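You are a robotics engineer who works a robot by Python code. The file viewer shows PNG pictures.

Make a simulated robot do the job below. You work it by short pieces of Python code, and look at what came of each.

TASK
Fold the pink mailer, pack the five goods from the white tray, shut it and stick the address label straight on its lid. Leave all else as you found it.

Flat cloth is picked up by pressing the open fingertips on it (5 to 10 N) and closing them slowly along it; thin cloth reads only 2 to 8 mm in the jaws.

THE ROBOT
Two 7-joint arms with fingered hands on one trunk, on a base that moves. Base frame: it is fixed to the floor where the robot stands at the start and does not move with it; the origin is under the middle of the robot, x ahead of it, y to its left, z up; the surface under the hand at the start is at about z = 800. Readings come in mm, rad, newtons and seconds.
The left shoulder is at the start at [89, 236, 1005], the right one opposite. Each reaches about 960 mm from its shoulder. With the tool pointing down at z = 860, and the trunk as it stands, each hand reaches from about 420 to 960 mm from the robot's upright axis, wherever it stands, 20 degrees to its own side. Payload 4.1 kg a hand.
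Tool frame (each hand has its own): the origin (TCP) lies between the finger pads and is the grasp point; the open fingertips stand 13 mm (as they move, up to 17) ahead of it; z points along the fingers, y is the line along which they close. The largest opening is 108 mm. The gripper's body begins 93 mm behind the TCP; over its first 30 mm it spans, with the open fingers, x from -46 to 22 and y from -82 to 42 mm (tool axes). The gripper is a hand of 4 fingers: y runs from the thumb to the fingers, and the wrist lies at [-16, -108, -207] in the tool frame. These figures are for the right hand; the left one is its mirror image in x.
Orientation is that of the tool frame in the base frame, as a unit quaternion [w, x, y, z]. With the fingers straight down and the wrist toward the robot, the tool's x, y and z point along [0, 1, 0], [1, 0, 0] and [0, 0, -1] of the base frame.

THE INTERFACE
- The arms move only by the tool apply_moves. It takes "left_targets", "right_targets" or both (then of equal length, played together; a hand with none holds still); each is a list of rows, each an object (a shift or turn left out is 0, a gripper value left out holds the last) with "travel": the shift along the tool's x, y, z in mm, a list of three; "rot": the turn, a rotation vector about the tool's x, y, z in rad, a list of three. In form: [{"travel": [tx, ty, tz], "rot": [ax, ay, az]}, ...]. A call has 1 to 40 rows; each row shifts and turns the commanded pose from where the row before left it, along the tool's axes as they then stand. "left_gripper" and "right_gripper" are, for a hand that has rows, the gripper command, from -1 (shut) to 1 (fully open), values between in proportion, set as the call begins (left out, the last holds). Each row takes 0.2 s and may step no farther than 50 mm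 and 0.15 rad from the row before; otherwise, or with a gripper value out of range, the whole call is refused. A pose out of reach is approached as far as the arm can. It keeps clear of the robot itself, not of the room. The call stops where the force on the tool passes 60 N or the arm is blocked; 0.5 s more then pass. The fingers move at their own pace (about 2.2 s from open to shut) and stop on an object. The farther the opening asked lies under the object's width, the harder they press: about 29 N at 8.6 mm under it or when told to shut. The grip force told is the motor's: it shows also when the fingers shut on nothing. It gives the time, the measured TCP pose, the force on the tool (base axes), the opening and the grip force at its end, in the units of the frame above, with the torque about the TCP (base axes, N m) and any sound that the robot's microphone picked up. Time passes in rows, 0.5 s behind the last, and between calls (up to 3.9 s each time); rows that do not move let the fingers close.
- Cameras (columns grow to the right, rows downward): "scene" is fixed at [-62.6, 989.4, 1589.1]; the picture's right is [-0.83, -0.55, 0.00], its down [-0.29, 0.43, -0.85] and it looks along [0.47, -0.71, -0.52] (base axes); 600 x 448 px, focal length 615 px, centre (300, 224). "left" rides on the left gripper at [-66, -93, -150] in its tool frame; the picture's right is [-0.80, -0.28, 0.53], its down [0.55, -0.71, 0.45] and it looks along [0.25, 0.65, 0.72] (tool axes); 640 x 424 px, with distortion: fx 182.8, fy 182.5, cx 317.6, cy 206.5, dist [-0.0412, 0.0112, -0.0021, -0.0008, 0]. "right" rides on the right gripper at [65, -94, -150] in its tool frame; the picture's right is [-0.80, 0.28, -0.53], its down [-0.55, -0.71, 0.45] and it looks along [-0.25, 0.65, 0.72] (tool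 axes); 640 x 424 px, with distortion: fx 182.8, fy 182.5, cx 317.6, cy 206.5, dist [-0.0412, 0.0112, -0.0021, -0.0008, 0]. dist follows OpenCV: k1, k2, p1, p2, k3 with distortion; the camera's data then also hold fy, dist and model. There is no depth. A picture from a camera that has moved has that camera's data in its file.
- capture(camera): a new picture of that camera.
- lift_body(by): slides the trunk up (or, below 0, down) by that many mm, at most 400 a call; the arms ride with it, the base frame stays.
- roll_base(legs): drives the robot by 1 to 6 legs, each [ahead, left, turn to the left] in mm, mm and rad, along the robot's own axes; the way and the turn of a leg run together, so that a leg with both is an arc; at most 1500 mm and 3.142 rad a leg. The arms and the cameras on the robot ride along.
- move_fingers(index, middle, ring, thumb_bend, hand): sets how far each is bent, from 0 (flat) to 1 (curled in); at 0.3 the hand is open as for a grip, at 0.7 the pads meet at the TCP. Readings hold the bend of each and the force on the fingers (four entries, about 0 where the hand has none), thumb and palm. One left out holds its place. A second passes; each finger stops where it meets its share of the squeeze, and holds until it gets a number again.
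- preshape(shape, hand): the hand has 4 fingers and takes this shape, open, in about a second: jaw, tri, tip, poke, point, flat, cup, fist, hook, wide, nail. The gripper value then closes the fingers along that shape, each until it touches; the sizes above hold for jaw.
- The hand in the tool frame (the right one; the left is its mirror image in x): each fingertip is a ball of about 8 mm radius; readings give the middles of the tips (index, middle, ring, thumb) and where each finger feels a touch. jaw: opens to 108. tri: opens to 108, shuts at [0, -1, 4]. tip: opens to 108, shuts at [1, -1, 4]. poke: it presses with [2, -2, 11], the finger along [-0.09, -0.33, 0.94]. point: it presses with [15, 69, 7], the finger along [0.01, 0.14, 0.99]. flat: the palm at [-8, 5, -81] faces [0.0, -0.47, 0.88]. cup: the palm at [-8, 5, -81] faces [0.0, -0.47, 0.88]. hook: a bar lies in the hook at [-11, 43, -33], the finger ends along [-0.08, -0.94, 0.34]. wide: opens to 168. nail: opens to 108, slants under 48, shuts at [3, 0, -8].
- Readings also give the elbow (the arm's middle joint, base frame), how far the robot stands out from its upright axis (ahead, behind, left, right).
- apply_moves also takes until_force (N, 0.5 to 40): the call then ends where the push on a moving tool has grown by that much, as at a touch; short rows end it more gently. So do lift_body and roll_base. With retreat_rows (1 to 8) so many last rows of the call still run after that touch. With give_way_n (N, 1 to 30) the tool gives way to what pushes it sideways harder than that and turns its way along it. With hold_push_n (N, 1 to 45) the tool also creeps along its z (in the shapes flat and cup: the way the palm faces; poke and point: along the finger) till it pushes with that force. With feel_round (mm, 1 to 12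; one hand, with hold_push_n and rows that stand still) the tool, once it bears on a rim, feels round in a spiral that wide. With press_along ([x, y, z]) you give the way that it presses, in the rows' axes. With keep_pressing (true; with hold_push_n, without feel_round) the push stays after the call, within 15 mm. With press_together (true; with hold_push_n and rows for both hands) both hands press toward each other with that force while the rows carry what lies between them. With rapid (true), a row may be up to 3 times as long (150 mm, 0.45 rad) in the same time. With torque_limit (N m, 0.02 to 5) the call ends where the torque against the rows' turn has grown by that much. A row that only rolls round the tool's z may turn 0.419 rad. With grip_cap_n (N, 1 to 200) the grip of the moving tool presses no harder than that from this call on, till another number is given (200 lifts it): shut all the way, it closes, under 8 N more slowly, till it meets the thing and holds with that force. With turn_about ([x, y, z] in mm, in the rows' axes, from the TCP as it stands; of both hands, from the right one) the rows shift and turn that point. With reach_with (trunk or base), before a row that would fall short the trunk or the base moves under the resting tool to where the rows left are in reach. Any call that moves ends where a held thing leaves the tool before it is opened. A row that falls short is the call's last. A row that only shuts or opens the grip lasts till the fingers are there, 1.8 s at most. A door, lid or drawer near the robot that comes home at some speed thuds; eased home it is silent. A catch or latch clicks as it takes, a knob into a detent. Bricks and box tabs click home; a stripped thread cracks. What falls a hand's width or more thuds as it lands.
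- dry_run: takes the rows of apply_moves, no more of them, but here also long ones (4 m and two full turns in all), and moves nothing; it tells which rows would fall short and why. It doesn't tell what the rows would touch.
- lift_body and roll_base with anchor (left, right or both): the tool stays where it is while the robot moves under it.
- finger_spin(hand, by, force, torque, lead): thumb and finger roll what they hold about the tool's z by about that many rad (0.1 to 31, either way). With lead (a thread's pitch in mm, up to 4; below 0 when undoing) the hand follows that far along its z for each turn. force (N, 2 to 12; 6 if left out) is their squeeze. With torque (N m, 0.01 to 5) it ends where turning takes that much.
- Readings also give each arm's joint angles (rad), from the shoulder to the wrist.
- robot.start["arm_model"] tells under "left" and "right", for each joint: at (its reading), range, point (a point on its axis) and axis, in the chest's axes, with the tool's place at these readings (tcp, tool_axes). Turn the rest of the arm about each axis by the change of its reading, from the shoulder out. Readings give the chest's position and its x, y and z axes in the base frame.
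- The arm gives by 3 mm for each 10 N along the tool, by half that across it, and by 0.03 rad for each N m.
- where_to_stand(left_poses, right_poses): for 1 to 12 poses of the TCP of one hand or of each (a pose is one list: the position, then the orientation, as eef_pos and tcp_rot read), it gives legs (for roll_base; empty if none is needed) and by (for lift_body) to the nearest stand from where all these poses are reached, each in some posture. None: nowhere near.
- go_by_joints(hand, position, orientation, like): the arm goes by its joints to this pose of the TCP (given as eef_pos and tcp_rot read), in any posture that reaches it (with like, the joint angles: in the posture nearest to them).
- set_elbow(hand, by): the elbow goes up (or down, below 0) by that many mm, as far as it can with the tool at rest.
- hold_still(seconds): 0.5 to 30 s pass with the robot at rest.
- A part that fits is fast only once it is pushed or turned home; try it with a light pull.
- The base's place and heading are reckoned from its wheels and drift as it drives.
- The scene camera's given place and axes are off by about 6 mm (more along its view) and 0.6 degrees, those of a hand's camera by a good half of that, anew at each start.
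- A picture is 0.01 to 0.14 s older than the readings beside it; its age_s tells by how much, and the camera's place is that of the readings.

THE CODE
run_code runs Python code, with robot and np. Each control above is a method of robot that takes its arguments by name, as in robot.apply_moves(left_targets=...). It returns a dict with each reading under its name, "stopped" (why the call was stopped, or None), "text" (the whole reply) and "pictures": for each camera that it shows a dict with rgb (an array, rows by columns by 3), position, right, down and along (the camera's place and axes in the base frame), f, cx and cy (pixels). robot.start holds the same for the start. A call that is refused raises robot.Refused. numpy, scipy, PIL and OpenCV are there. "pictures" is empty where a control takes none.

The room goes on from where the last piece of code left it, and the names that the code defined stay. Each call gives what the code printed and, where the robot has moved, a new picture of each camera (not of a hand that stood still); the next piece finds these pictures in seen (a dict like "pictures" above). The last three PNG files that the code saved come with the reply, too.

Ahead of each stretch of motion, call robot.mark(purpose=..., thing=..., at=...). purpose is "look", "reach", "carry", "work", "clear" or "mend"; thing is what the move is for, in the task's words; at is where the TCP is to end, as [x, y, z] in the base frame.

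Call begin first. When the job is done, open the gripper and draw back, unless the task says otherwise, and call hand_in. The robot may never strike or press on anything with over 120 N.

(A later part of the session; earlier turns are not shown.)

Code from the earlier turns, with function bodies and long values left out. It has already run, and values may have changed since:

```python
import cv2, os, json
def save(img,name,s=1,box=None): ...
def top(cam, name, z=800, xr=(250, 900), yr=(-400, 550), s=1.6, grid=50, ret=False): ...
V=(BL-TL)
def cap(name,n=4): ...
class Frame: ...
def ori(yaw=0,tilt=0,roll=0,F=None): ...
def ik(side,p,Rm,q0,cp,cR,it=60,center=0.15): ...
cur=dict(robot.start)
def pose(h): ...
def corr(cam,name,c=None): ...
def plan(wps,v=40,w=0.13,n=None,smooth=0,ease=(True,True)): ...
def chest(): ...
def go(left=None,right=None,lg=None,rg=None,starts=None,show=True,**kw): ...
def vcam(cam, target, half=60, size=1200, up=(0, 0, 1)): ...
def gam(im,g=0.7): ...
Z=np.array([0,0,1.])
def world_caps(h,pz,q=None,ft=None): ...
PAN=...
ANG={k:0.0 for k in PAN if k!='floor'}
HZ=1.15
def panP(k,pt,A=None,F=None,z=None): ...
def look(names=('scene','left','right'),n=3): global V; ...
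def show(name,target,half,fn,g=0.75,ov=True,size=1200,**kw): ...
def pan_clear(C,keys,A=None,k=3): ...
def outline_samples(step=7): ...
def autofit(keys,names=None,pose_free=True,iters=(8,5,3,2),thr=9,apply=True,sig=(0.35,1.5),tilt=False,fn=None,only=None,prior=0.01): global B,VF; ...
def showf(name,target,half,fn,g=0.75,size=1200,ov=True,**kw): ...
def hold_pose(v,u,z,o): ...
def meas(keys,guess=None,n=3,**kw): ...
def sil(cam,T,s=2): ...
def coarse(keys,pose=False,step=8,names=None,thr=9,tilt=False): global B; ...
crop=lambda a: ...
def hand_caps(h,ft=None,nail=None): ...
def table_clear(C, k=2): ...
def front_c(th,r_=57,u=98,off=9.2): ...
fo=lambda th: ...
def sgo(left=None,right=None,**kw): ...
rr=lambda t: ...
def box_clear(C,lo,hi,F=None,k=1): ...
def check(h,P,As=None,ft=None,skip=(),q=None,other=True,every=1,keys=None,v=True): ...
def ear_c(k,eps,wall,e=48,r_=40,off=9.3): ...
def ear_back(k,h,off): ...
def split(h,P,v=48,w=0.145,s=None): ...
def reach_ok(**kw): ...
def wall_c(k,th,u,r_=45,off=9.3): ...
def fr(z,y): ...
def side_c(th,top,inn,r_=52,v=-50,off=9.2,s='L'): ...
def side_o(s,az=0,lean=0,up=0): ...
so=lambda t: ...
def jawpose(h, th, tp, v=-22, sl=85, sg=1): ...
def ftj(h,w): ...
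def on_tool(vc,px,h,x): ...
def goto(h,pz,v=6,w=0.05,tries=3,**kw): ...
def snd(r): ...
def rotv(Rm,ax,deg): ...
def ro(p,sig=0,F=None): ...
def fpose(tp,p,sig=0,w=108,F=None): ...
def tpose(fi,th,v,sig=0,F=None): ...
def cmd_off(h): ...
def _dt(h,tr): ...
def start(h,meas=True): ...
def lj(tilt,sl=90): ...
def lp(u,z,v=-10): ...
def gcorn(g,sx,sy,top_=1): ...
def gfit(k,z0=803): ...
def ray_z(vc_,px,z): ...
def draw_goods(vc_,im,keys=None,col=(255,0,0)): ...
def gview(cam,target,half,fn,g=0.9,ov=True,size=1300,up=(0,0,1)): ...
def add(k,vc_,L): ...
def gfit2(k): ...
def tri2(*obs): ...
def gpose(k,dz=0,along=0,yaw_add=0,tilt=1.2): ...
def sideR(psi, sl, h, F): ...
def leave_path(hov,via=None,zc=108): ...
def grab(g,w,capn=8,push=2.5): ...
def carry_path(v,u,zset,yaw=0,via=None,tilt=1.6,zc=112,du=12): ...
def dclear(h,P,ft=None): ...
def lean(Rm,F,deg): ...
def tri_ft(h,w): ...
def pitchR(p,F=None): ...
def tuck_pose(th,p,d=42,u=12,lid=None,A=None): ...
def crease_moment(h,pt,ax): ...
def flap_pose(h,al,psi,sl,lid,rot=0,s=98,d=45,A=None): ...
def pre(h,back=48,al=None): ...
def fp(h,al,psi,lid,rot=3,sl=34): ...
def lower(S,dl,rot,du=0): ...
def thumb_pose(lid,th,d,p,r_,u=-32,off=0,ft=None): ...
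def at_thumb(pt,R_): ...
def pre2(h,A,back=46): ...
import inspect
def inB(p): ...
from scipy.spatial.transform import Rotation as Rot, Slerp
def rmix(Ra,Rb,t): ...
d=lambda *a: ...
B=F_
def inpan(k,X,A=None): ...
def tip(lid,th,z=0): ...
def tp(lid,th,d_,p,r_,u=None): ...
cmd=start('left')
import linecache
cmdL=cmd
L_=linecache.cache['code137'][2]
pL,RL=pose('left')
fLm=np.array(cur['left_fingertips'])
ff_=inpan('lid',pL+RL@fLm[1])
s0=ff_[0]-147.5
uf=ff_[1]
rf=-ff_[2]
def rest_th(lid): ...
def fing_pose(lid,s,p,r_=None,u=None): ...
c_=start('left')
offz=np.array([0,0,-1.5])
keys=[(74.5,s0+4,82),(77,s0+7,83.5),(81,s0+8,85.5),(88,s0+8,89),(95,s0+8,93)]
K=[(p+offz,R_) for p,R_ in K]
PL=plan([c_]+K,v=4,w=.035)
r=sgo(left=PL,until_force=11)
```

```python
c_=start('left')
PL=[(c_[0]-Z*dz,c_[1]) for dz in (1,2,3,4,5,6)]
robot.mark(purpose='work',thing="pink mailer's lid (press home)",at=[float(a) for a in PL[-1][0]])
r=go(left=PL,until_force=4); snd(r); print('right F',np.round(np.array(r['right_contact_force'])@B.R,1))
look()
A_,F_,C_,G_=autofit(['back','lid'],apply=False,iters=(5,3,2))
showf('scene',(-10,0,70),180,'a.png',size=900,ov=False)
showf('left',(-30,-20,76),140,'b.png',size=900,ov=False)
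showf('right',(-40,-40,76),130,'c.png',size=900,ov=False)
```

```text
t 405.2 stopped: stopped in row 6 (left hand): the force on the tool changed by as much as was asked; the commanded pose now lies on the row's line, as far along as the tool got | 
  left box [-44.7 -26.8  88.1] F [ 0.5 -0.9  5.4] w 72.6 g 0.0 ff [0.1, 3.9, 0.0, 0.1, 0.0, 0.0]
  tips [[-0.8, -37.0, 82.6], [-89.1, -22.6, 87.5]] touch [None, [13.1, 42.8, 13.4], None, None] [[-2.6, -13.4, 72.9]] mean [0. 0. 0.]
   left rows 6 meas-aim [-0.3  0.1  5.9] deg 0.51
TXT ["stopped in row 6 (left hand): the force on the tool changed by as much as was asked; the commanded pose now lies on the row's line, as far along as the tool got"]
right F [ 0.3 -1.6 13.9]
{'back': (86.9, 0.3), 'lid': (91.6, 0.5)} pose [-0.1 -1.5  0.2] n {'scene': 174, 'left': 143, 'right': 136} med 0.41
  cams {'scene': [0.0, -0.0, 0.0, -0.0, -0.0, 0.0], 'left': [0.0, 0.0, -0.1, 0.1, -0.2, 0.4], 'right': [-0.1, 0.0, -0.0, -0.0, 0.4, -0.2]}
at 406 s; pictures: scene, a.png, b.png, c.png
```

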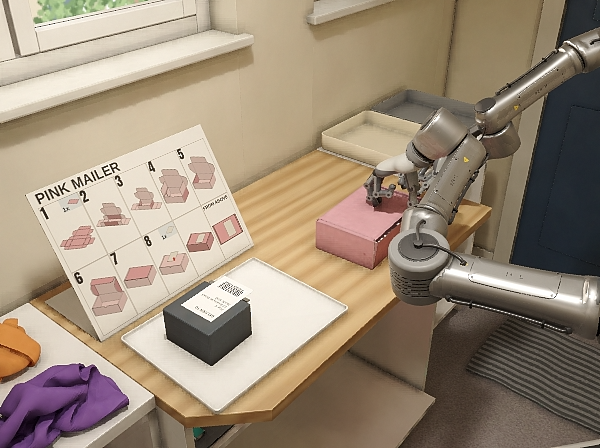

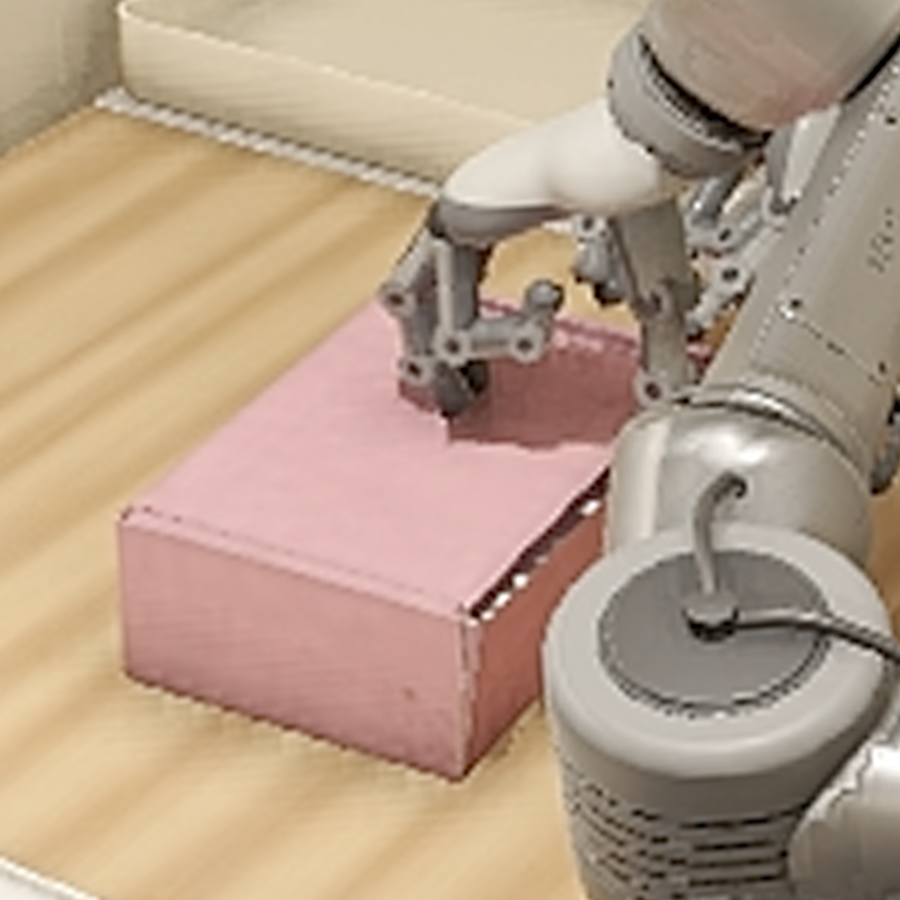

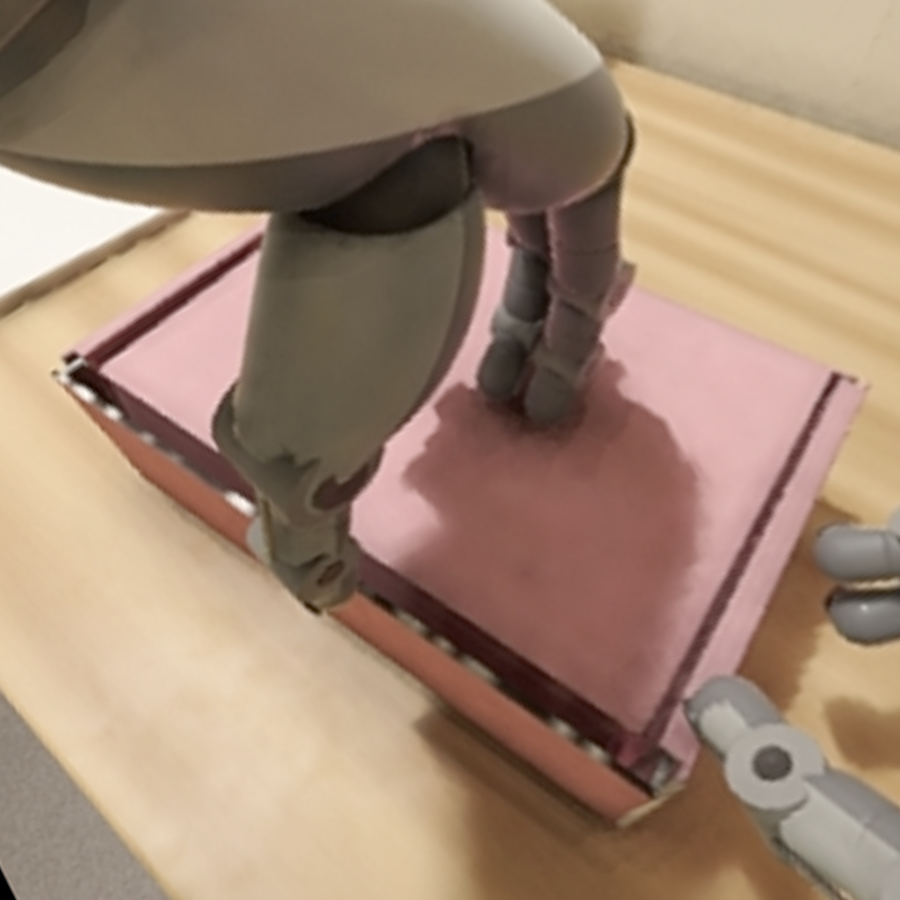

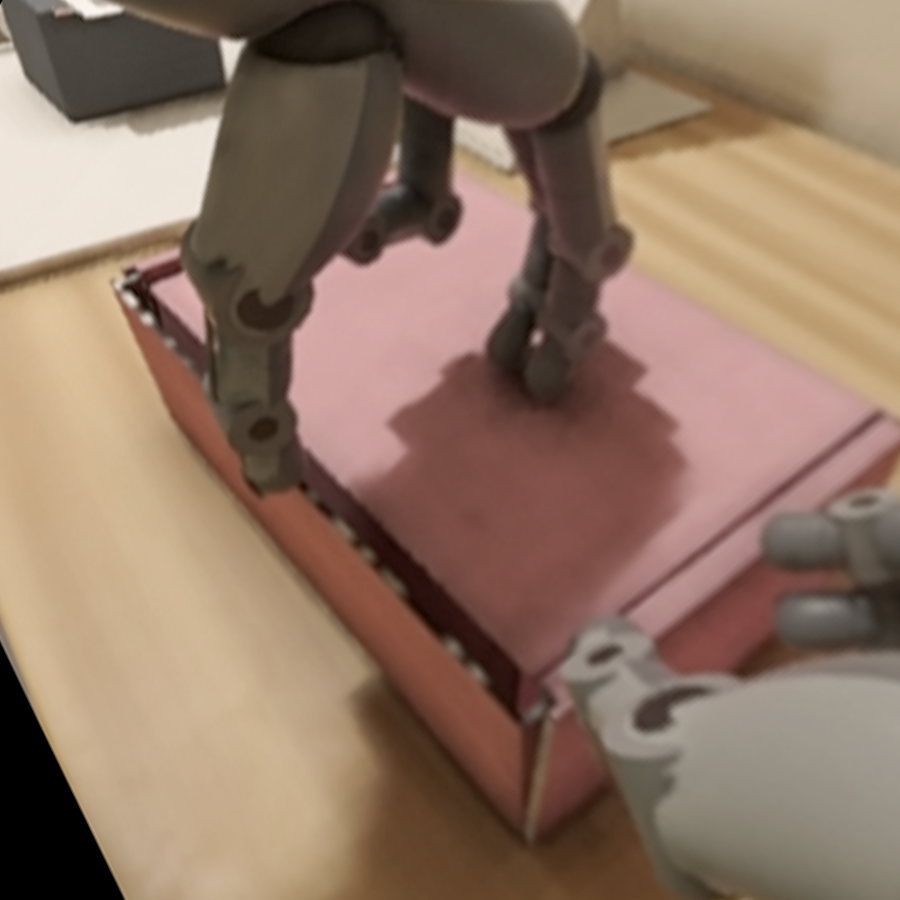

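```python
c_=start('left')
PL=[(c_[0]+Z*dz,c_[1]) for dz in (2,5,9,14,18,20)]
robot.mark(purpose='clear',thing="pink mailer's lid",at=[float(a) for a in PL[-1][0]])
r=go(left=PL); snd(r); print('right F',np.round(np.array(r['right_contact_force'])@B.R,1))
look()
showf_=show
show('scene',(-10,0,70),180,'a.png',size=900,ov=False)
show('left',(-30,-20,76),140,'b.png',size=900,ov=False)
show('right',(-40,-40,76),130,'c.png',size=900,ov=False)
```

```text
t 407.7 stopped: None | 
  left box [-44.5 -28.7 107. ] F [-0.1 -0.8 -0.5] w 73.6 g 0.0 ff [0.0, 0.1, 0.0, 0.0, 0.0, 0.1]
  tips [[-0.7, -39.1, 101.2], [-88.9, -24.3, 106.7]] touch None [] mean [0. 0. 0.]
   left rows 6 meas-aim [ 0.  -1.8 -0. ] deg 0.14
right F [-1.2 -0.7 12.1]
at 408 s; pictures: scene, left, a.png, b.png, c.png
```

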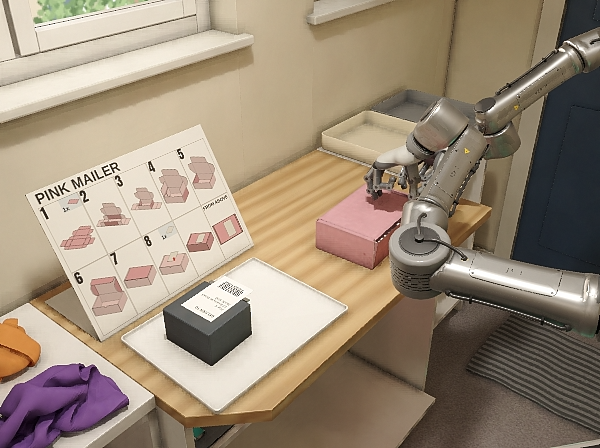

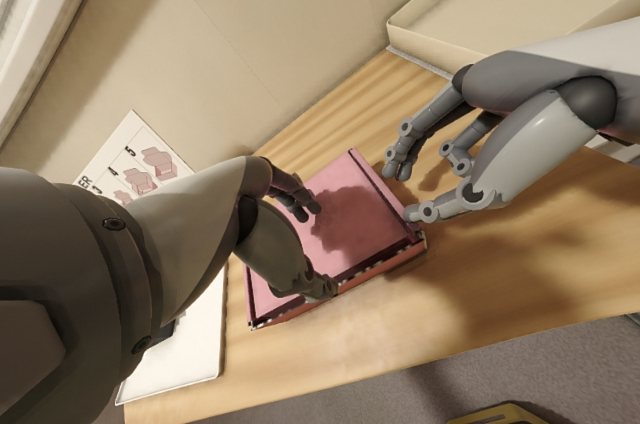

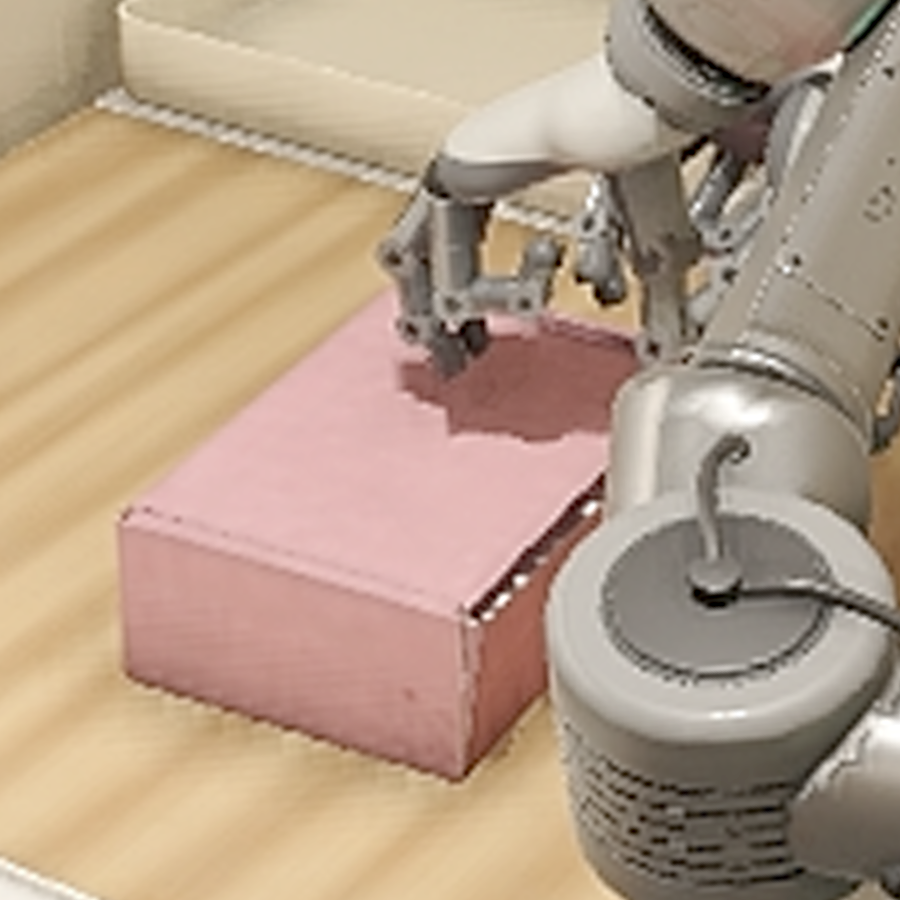

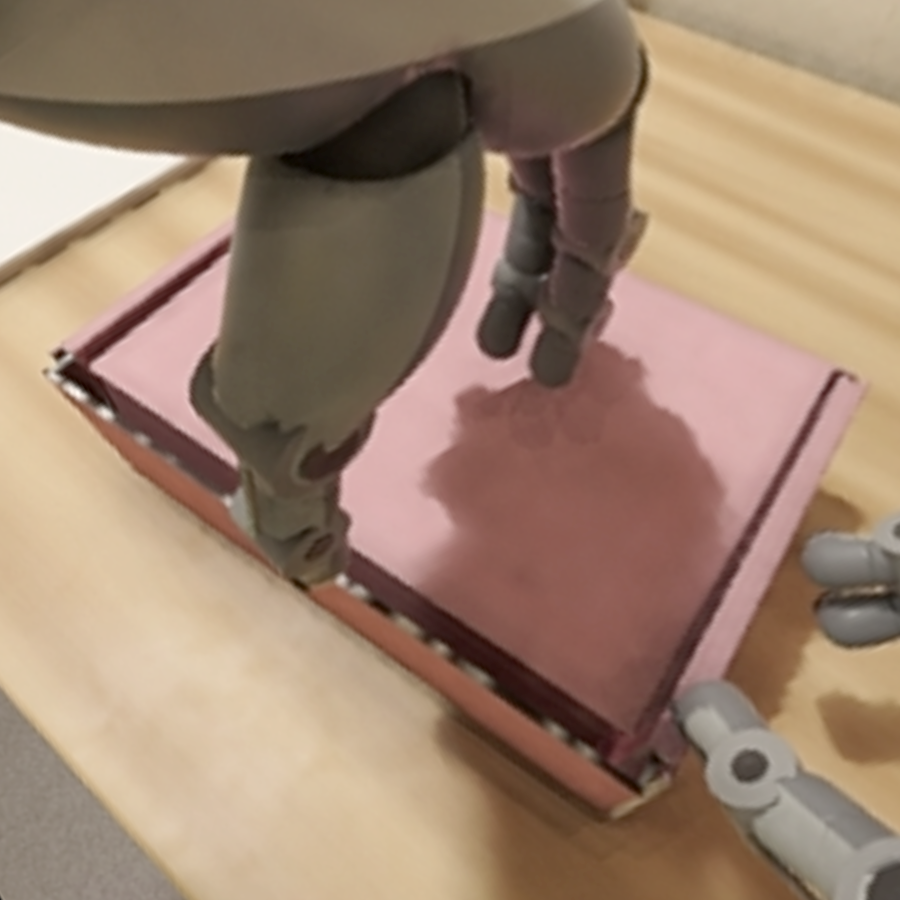

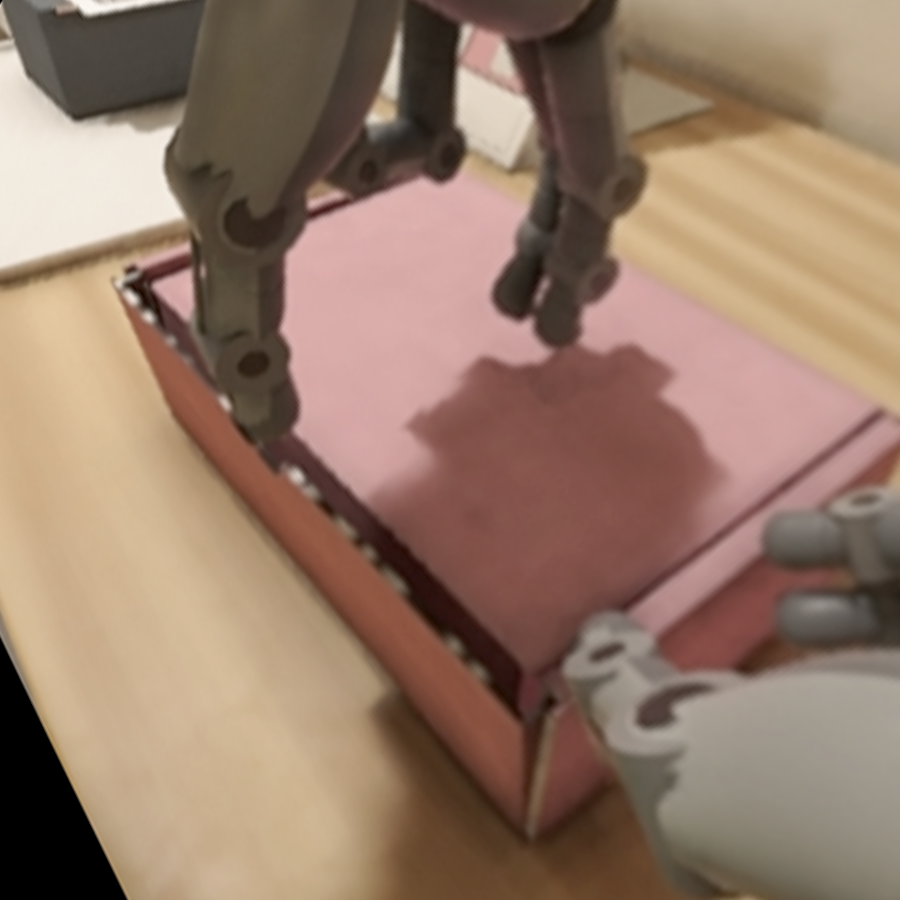

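```python
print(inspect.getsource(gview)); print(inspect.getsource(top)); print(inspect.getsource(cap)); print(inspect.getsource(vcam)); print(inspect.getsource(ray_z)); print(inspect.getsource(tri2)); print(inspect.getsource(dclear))
SC2=corr(cap('scene',8),'scene')
im=SC2['rgb']
save(cv2.resize(np.ascontiguousarray(im[190:320,70:260]),None,fx=7,fy=7,interpolation=cv2.INTER_CUBIC),'a.png')
save(cv2.resize(np.ascontiguousarray(im[260:380,145:275]),None,fx=9,fy=9,interpolation=cv2.INTER_CUBIC),'b.png')
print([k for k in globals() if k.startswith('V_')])
```

```text
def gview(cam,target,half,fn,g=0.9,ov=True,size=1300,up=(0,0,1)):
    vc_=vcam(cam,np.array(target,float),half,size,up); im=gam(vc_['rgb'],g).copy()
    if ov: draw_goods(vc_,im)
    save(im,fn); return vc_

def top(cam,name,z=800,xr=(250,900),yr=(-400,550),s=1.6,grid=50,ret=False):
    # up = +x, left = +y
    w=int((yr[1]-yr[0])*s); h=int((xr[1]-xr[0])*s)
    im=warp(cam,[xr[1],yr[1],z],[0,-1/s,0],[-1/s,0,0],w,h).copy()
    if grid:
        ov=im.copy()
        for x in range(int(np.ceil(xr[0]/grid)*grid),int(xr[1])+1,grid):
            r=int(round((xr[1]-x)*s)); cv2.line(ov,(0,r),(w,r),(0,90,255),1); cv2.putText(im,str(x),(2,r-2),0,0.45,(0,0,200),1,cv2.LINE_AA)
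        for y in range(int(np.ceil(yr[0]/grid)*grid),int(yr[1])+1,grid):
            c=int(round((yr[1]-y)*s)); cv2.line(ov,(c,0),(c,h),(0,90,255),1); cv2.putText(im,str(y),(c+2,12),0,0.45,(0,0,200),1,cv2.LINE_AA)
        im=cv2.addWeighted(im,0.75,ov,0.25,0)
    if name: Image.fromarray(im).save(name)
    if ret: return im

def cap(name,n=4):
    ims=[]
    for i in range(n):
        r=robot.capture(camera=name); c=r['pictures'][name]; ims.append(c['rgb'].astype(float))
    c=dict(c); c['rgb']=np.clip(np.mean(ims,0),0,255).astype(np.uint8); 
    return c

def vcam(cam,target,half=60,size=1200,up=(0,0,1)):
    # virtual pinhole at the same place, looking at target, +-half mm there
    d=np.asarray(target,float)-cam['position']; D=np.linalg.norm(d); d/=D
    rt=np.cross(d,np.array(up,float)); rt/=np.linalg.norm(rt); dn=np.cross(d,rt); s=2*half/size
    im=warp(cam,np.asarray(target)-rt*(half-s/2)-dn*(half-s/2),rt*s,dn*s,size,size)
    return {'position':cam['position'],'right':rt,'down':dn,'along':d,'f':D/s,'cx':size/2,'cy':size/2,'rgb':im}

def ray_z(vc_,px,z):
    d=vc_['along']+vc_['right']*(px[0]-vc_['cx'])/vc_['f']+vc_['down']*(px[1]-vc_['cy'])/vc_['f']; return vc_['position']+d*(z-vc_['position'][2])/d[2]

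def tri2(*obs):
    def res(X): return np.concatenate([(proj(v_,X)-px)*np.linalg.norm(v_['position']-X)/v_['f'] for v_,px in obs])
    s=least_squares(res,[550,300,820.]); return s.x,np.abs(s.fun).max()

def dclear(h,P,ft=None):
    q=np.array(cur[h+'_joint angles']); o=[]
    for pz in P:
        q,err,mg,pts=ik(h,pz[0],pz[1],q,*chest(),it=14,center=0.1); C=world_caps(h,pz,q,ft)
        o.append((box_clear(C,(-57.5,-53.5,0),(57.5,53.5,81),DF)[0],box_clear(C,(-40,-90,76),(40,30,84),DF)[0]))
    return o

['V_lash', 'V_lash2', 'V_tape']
at 408 s; pictures: a.png, b.png
```

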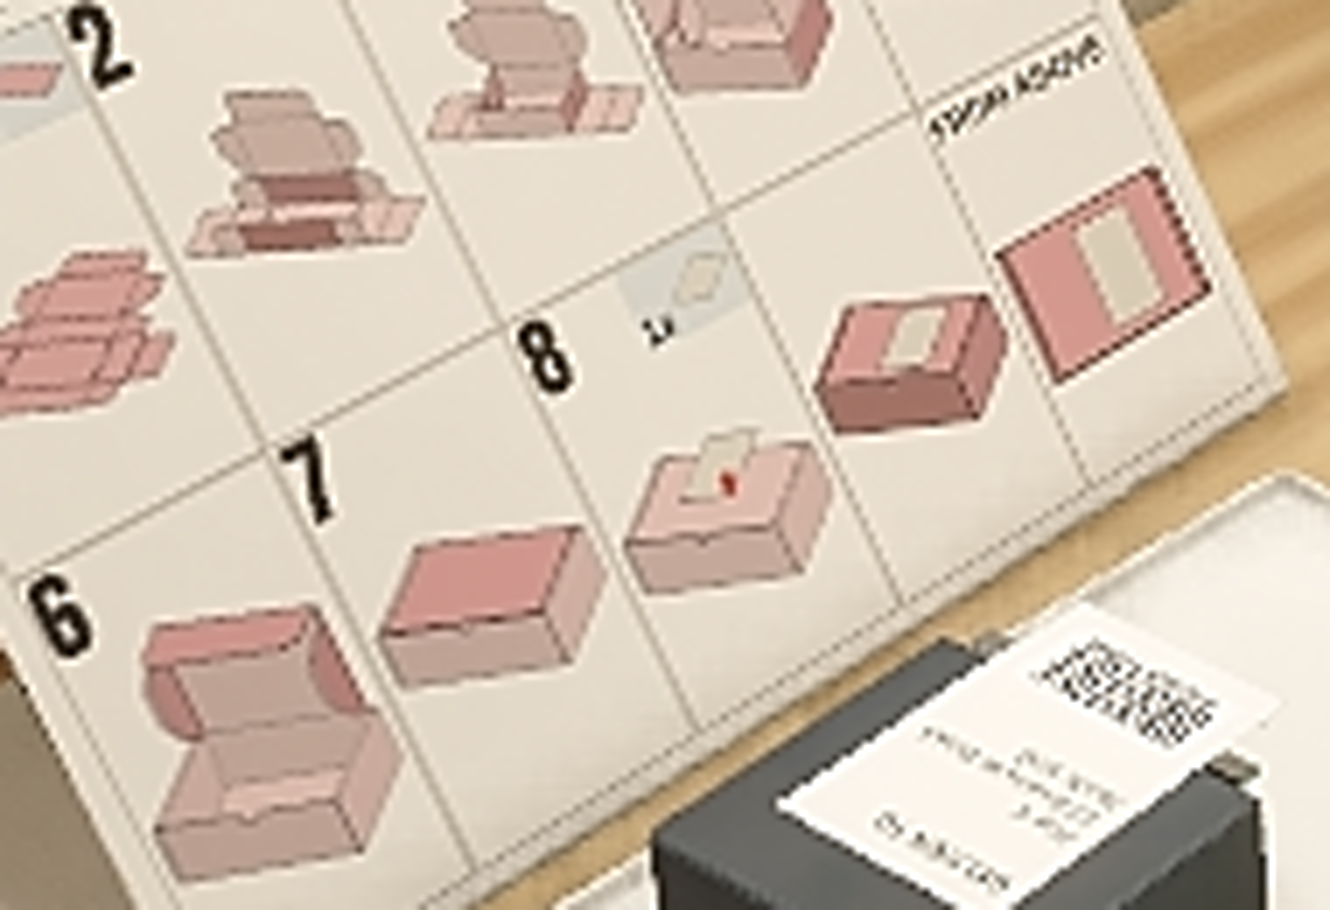

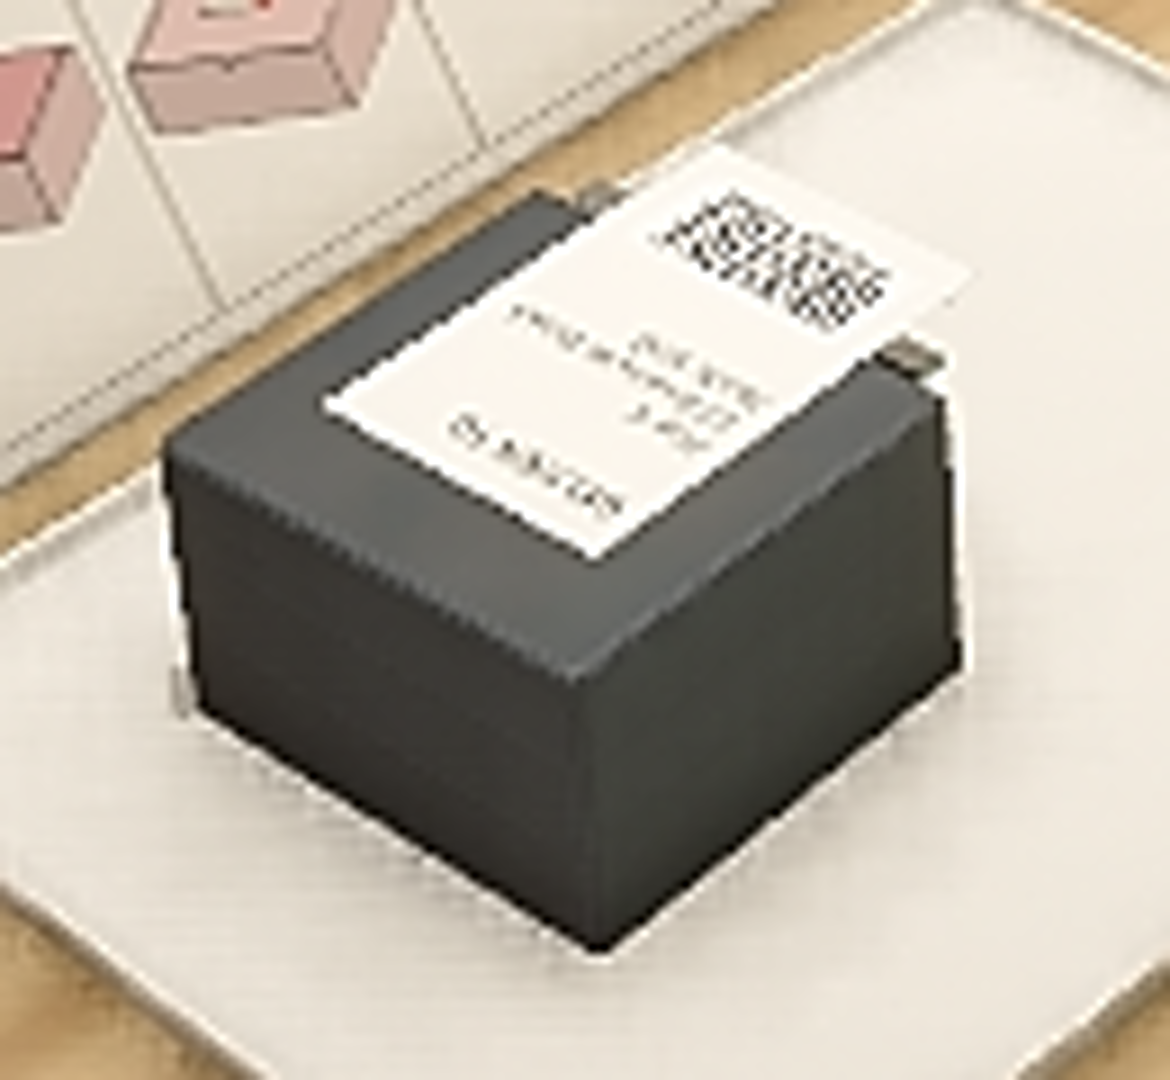

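```python
for nm in ('V_lash','V_lash2','V_tape'):
    v_=globals()[nm]; print(nm,type(v_),list(v_.keys())[:6])
    for k in v_:
        if isinstance(v_[k],dict) and 'position' in v_[k]: print('  ',k,np.round(v_[k]['position']))
def getL(nm):
    v_=globals()[nm]; return v_['left'] if 'left' in v_ else v_
tgt=np.array([552,305,875.])
ims=[]
for nm in ('V_lash','V_lash2','V_tape'):
    vc_=vcam(getL(nm),tgt,100,700); ims.append(gam(vc_['rgb'],1.0))
vc_=vcam(V['right'],tgt,100,700); ims.append(vc_['rgb'])
save(np.vstack([np.hstack(ims[:2]),np.hstack(ims[2:])]),'a.png')
```

```text
V_lash <class 'dict'> ['scene', 'left', 'right']
   scene [ -67.  992. 1590.]
   left [ 361.  399. 1002.]
   right [ 354. -436. 1134.]
V_lash2 <class 'dict'> ['scene', 'left', 'right']
   scene [ -67.  992. 1590.]
   left [364. 398. 967.]
   right [ 354. -436. 1134.]
V_tape <class 'dict'> ['scene', 'left', 'right']
   scene [ -67.  992. 1590.]
   left [372. 450. 997.]
   right [ 355. -437. 1134.]
at 408 s; pictures: a.png
```

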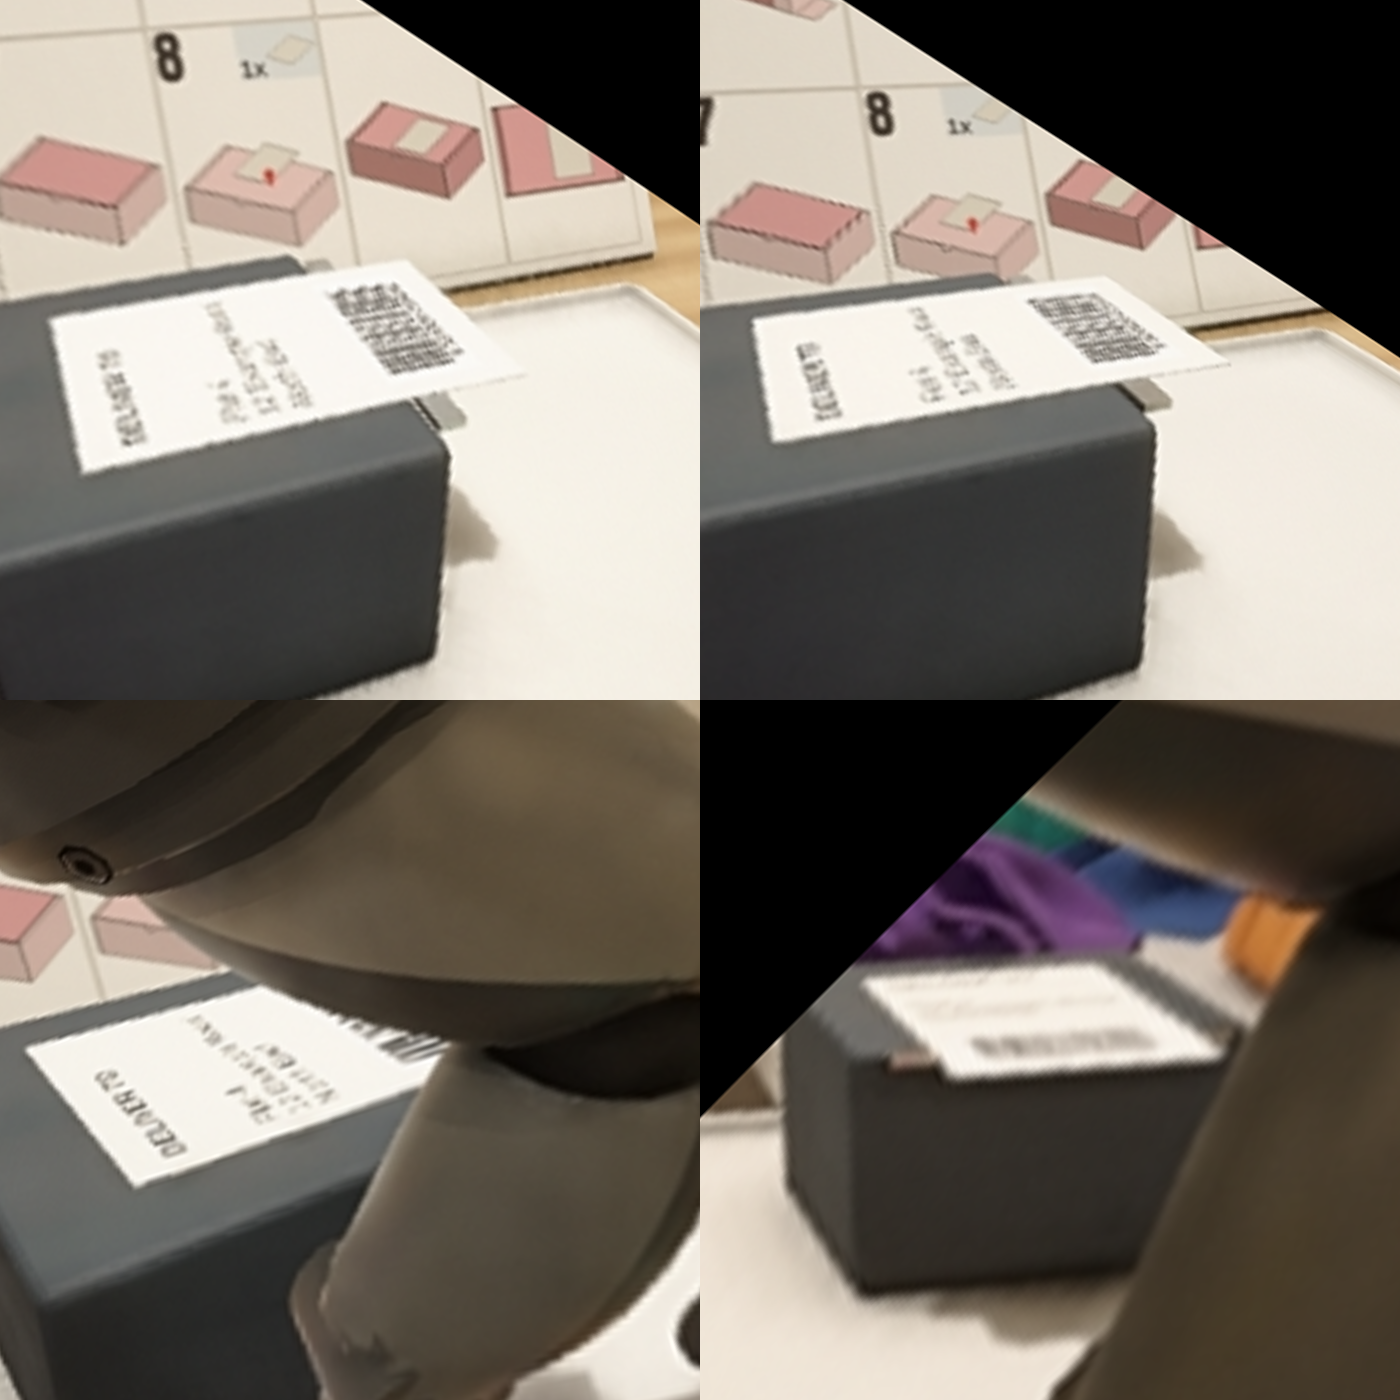

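```python
tgt=np.array([552,310,880.])
vA=vcam(getL('V_lash'),tgt,80,1000); vB=vcam(getL('V_lash2'),tgt,80,1000); vS=vcam(SC2,tgt,90,1000); vR=vcam(corr(cap('right',8),'right'),tgt,90,1000)
def grid_im(vc_,g=1.6):
    im=gam(vc_['rgb'],g).copy()
    for i in range(0,im.shape[0],100):
        cv2.line(im,(i,0),(i,8),(255,0,0),1); cv2.line(im,(0,i),(8,i),(255,0,0),1)
    return im
save(grid_im(vB),'a.png'); save(grid_im(vS),'b.png'); save(grid_im(vR,1.0),'c.png')
```

```text
at 408 s; pictures: a.png, b.png, c.png
```

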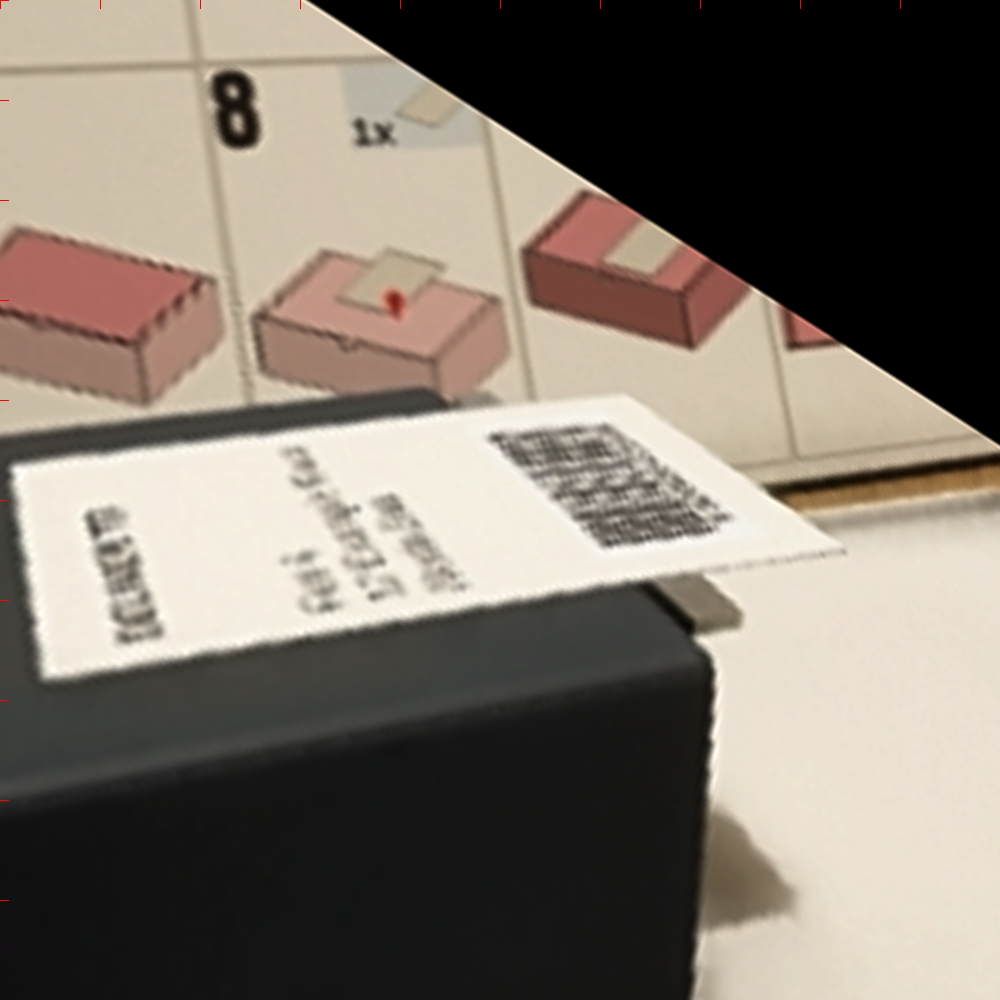

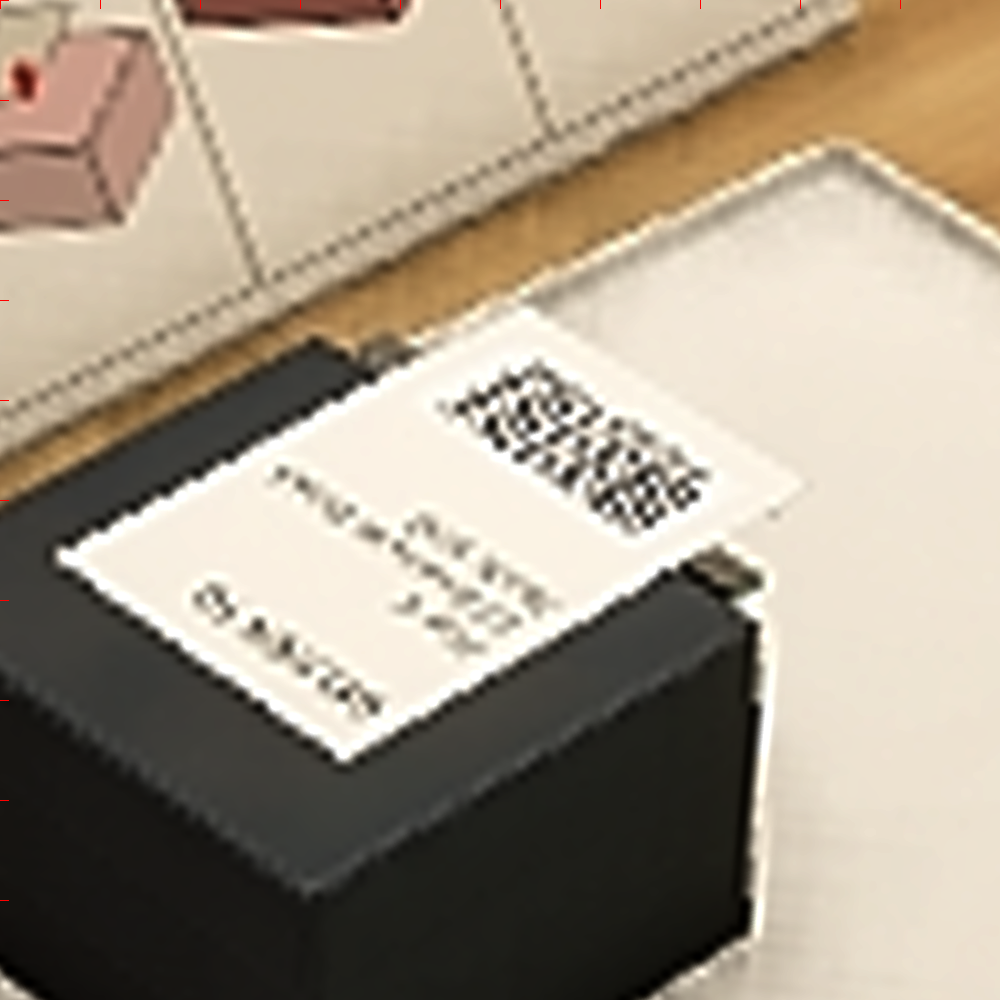

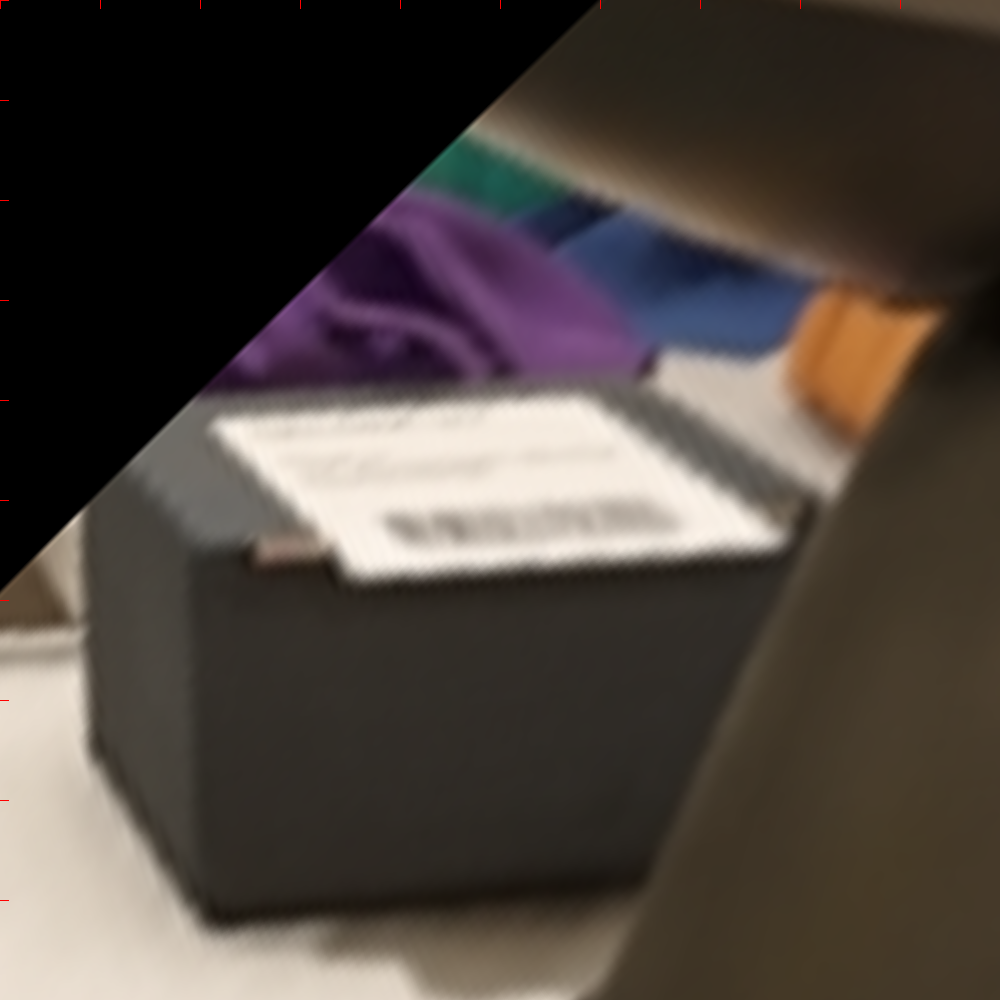

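```python
obs={'A':[(9,464),(50,555),(585,396)],'B':[(43,684),(345,766),(203,422)],'C':[(848,551),(808,484),(348,584)],'D':[(627,393),(527,306),(795,548)],'lip':[(742,620),(765,577),(252,556)],'dc':[(713,655),(760,622),(195,548)]}
LP={}
for k,o in obs.items():
    X,e=tri2((vB,np.array(o[0])),(vS,np.array(o[1])),(vR,np.array(o[2]))); X2,e2=tri2((vB,np.array(o[0])),(vS,np.array(o[1]))); X3,e3=tri2((vR,np.array(o[2])),(vS,np.array(o[1])))
    LP[k]=X; print(k,np.round(X,1),round(e,1),'| L+S',np.round(X2,1),round(e2,1),'| R+S',np.round(X3,1),round(e3,1))
print(np.linalg.norm(LP['A']-LP['B']),np.linalg.norm(LP['C']-LP['D']),np.linalg.norm(LP['A']-LP['D']),np.linalg.norm(LP['B']-LP['C']))
ax=(LP['A']+LP['B']-LP['C']-LP['D'])/2; print('axis heading',np.degrees(np.arctan2(ax[1],ax[0])),'slope',np.degrees(np.arctan2(ax[2],np.hypot(*ax[:2]))))
cx_=(LP['A']+LP['D']-LP['B']-LP['C'])/2; print('cross heading',np.degrees(np.arctan2(cx_[1],cx_[0])))
print(cur['robot x, y, heading'],cur['stands out'],cur['chest position'],cur['trunk travel left (down, up)'])
```

```text
A [597.3 378.9 882. ] 1.2 | L+S [597.6 378.9 882.3] 0.9 | R+S [597.3 378.3 882.2] 0.8
B [519.4 385.2 881.9] 0.7 | L+S [519.3 385.4 882.4] 0.3 | R+S [519.3 384.8 881.7] 0.6
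C [511.7 271.5 880.1] 2.0 | L+S [514.8 269.2 879. ] 0.7 | R+S [511.3 270.7 880. ] 1.8
D [588.7 263.8 879.8] 1.5 | L+S [585.9 266.2 882.2] 0.9 | R+S [588.2 262.4 879.6] 0.3
lip [501.9 296.2 879. ] 1.5 | L+S [501.5 297.  880.3] 0.9 | R+S [501.4 294.9 879. ] 1.0
dc [494.6 305.8 879. ] 1.4 | L+S [493.2 307.6 881.4] 0.6 | R+S [494.2 304.8 878.7] 1.0
78.19837870321821 77.44764320596781 115.38720312850722 113.92586630627137
axis heading 85.91956390067644 slope 0.9998194969892642
cross heading -5.173432870279641
[-247.8, -99.7, -0.019] [755.0, 289.0, 344.0, 522.0] [-244.8, -99.3, 995.6] [-502.0, 438.0]
at 408 s; pictures: none, as the robot has not moved
```

```python
E0=(LP['C']+LP['D'])/2; E0[2]=880.7; HD=85.5
LF=Frame(np.array([E0[0],E0[1],E0[2]]),HD) 
print(LF.o,LF.R.round(2))
PO=np.array([0,-0.5,4.])
def pick_pose(p,s=14,yaw=0,dz=0,F=None):
    F=F or LF; Rm=ori(yaw,90-p,0,F); return (F.P(s,0,dz)-Rm@PO,Rm)
cp,cR=chest()
for dx in (0,60,120):
  for p in (35,45):
    for yaw in (0,-15):
        pz=pick_pose(p,yaw=yaw); q=np.array([1.5,0.5,-1.0,1.0,2.3,-1.5,0.0])
        q,err,mg,pts=ik('left',pz[0],pz[1],q,cp+np.array([dx,0,0]),cR,it=80,center=0.1)
        print(dx,p,yaw,'err %.1f mg %.2f'%(err,mg),np.round(q,2),'elbow',np.round(pts[3]),'wrist',np.round(pts[5]))
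print(cur['left_joint angles'],cur['right_joint angles'])
def q_of(Rm):
    q=Rot.from_matrix(Rm).as_quat(); return [float(q[3]),float(q[0]),float(q[1]),float(q[2])]
for p in (35,45):
    pz=pick_pose(p); r=robot.where_to_stand(left_poses=[[float(a) for a in pz[0]]+q_of(pz[1])]); print(p,r['text'])
```

```text
[550.19082902 267.69108903 880.7       ] [[ 0.08 -1.    0.  ]
 [ 1.    0.08  0.  ]
 [ 0.    0.    1.  ]]
0 35 0 err 0.0 mg 0.10 [ 1.7   0.48 -2.34  1.05  1.11 -1.9   2.31] elbow [ 228.  161. 1061.] wrist [517.  49. 913.]
0 35 -15 err 0.0 mg 0.13 [ 1.71  0.69 -2.22  1.39  0.8  -1.88  2.37] elbow [ 212.  229. 1087.] wrist [458.  66. 913.]
0 45 0 err 0.0 mg 0.15 [ 1.73  0.56 -2.23  1.09  1.15 -1.86  2.29] elbow [ 223.  181. 1081.] wrist [517.  58. 954.]
0 45 -15 err 0.0 mg 0.18 [ 1.7   0.76 -2.08  1.41  0.83 -1.82  2.3 ] elbow [ 204.  253. 1093.] wrist [461.  75. 954.]
60 35 0 err 0.0 mg 0.08 [ 1.86  0.55 -2.45  1.43  1.28 -1.93  2.56] elbow [ 274.  169. 1125.] wrist [517.  49. 913.]
60 35 -15 err 0.0 mg 0.10 [ 1.86  0.71 -2.39  1.69  0.96 -1.91  2.6 ] elbow [ 258.  227. 1141.] wrist [458.  66. 913.]
60 45 0 err 0.0 mg 0.13 [ 1.88  0.64 -2.35  1.47  1.29 -1.88  2.52] elbow [ 265.  197. 1142.] wrist [517.  58. 954.]
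60 45 -15 err 0.0 mg 0.15 [ 1.85  0.82 -2.25  1.71  0.96 -1.86  2.5 ] elbow [ 246.  261. 1145.] wrist [461.  75. 954.]
120 35 0 err 0.0 mg 0.03 [ 1.98  0.57 -2.54  1.72  1.4  -1.92  2.76] elbow [ 319.  165. 1170.] wrist [517.  49. 914.]
120 35 -15 err 0.0 mg 0.03 [ 1.95  0.75 -2.45  1.94  1.03 -1.98  2.76] elbow [ 305.  233. 1171.] wrist [458.  66. 914.]
120 45 0 err 0.0 mg 0.11 [ 1.98  0.69 -2.41  1.75  1.37 -1.9   2.7 ] elbow [ 307.  207. 1181.] wrist [517.  58. 954.]
120 45 -15 err 0.0 mg 0.12 [ 1.96  0.85 -2.36  1.96  1.04 -1.89  2.67] elbow [ 289.  265. 1182.] wrist [461.  75. 954.]
[1.452, 0.475, -0.993, 1.726, 0.944, -1.742, 1.344] [2.145, 1.112, -2.236, 1.943, -2.621, 0.346, -0.26]
35 legs: [[150.0, 0.0, 0.0]]
by: 0.0
45 legs: [[150.0, 0.0, 0.0]]
by: 0.0
at 408 s; pictures: scene
```

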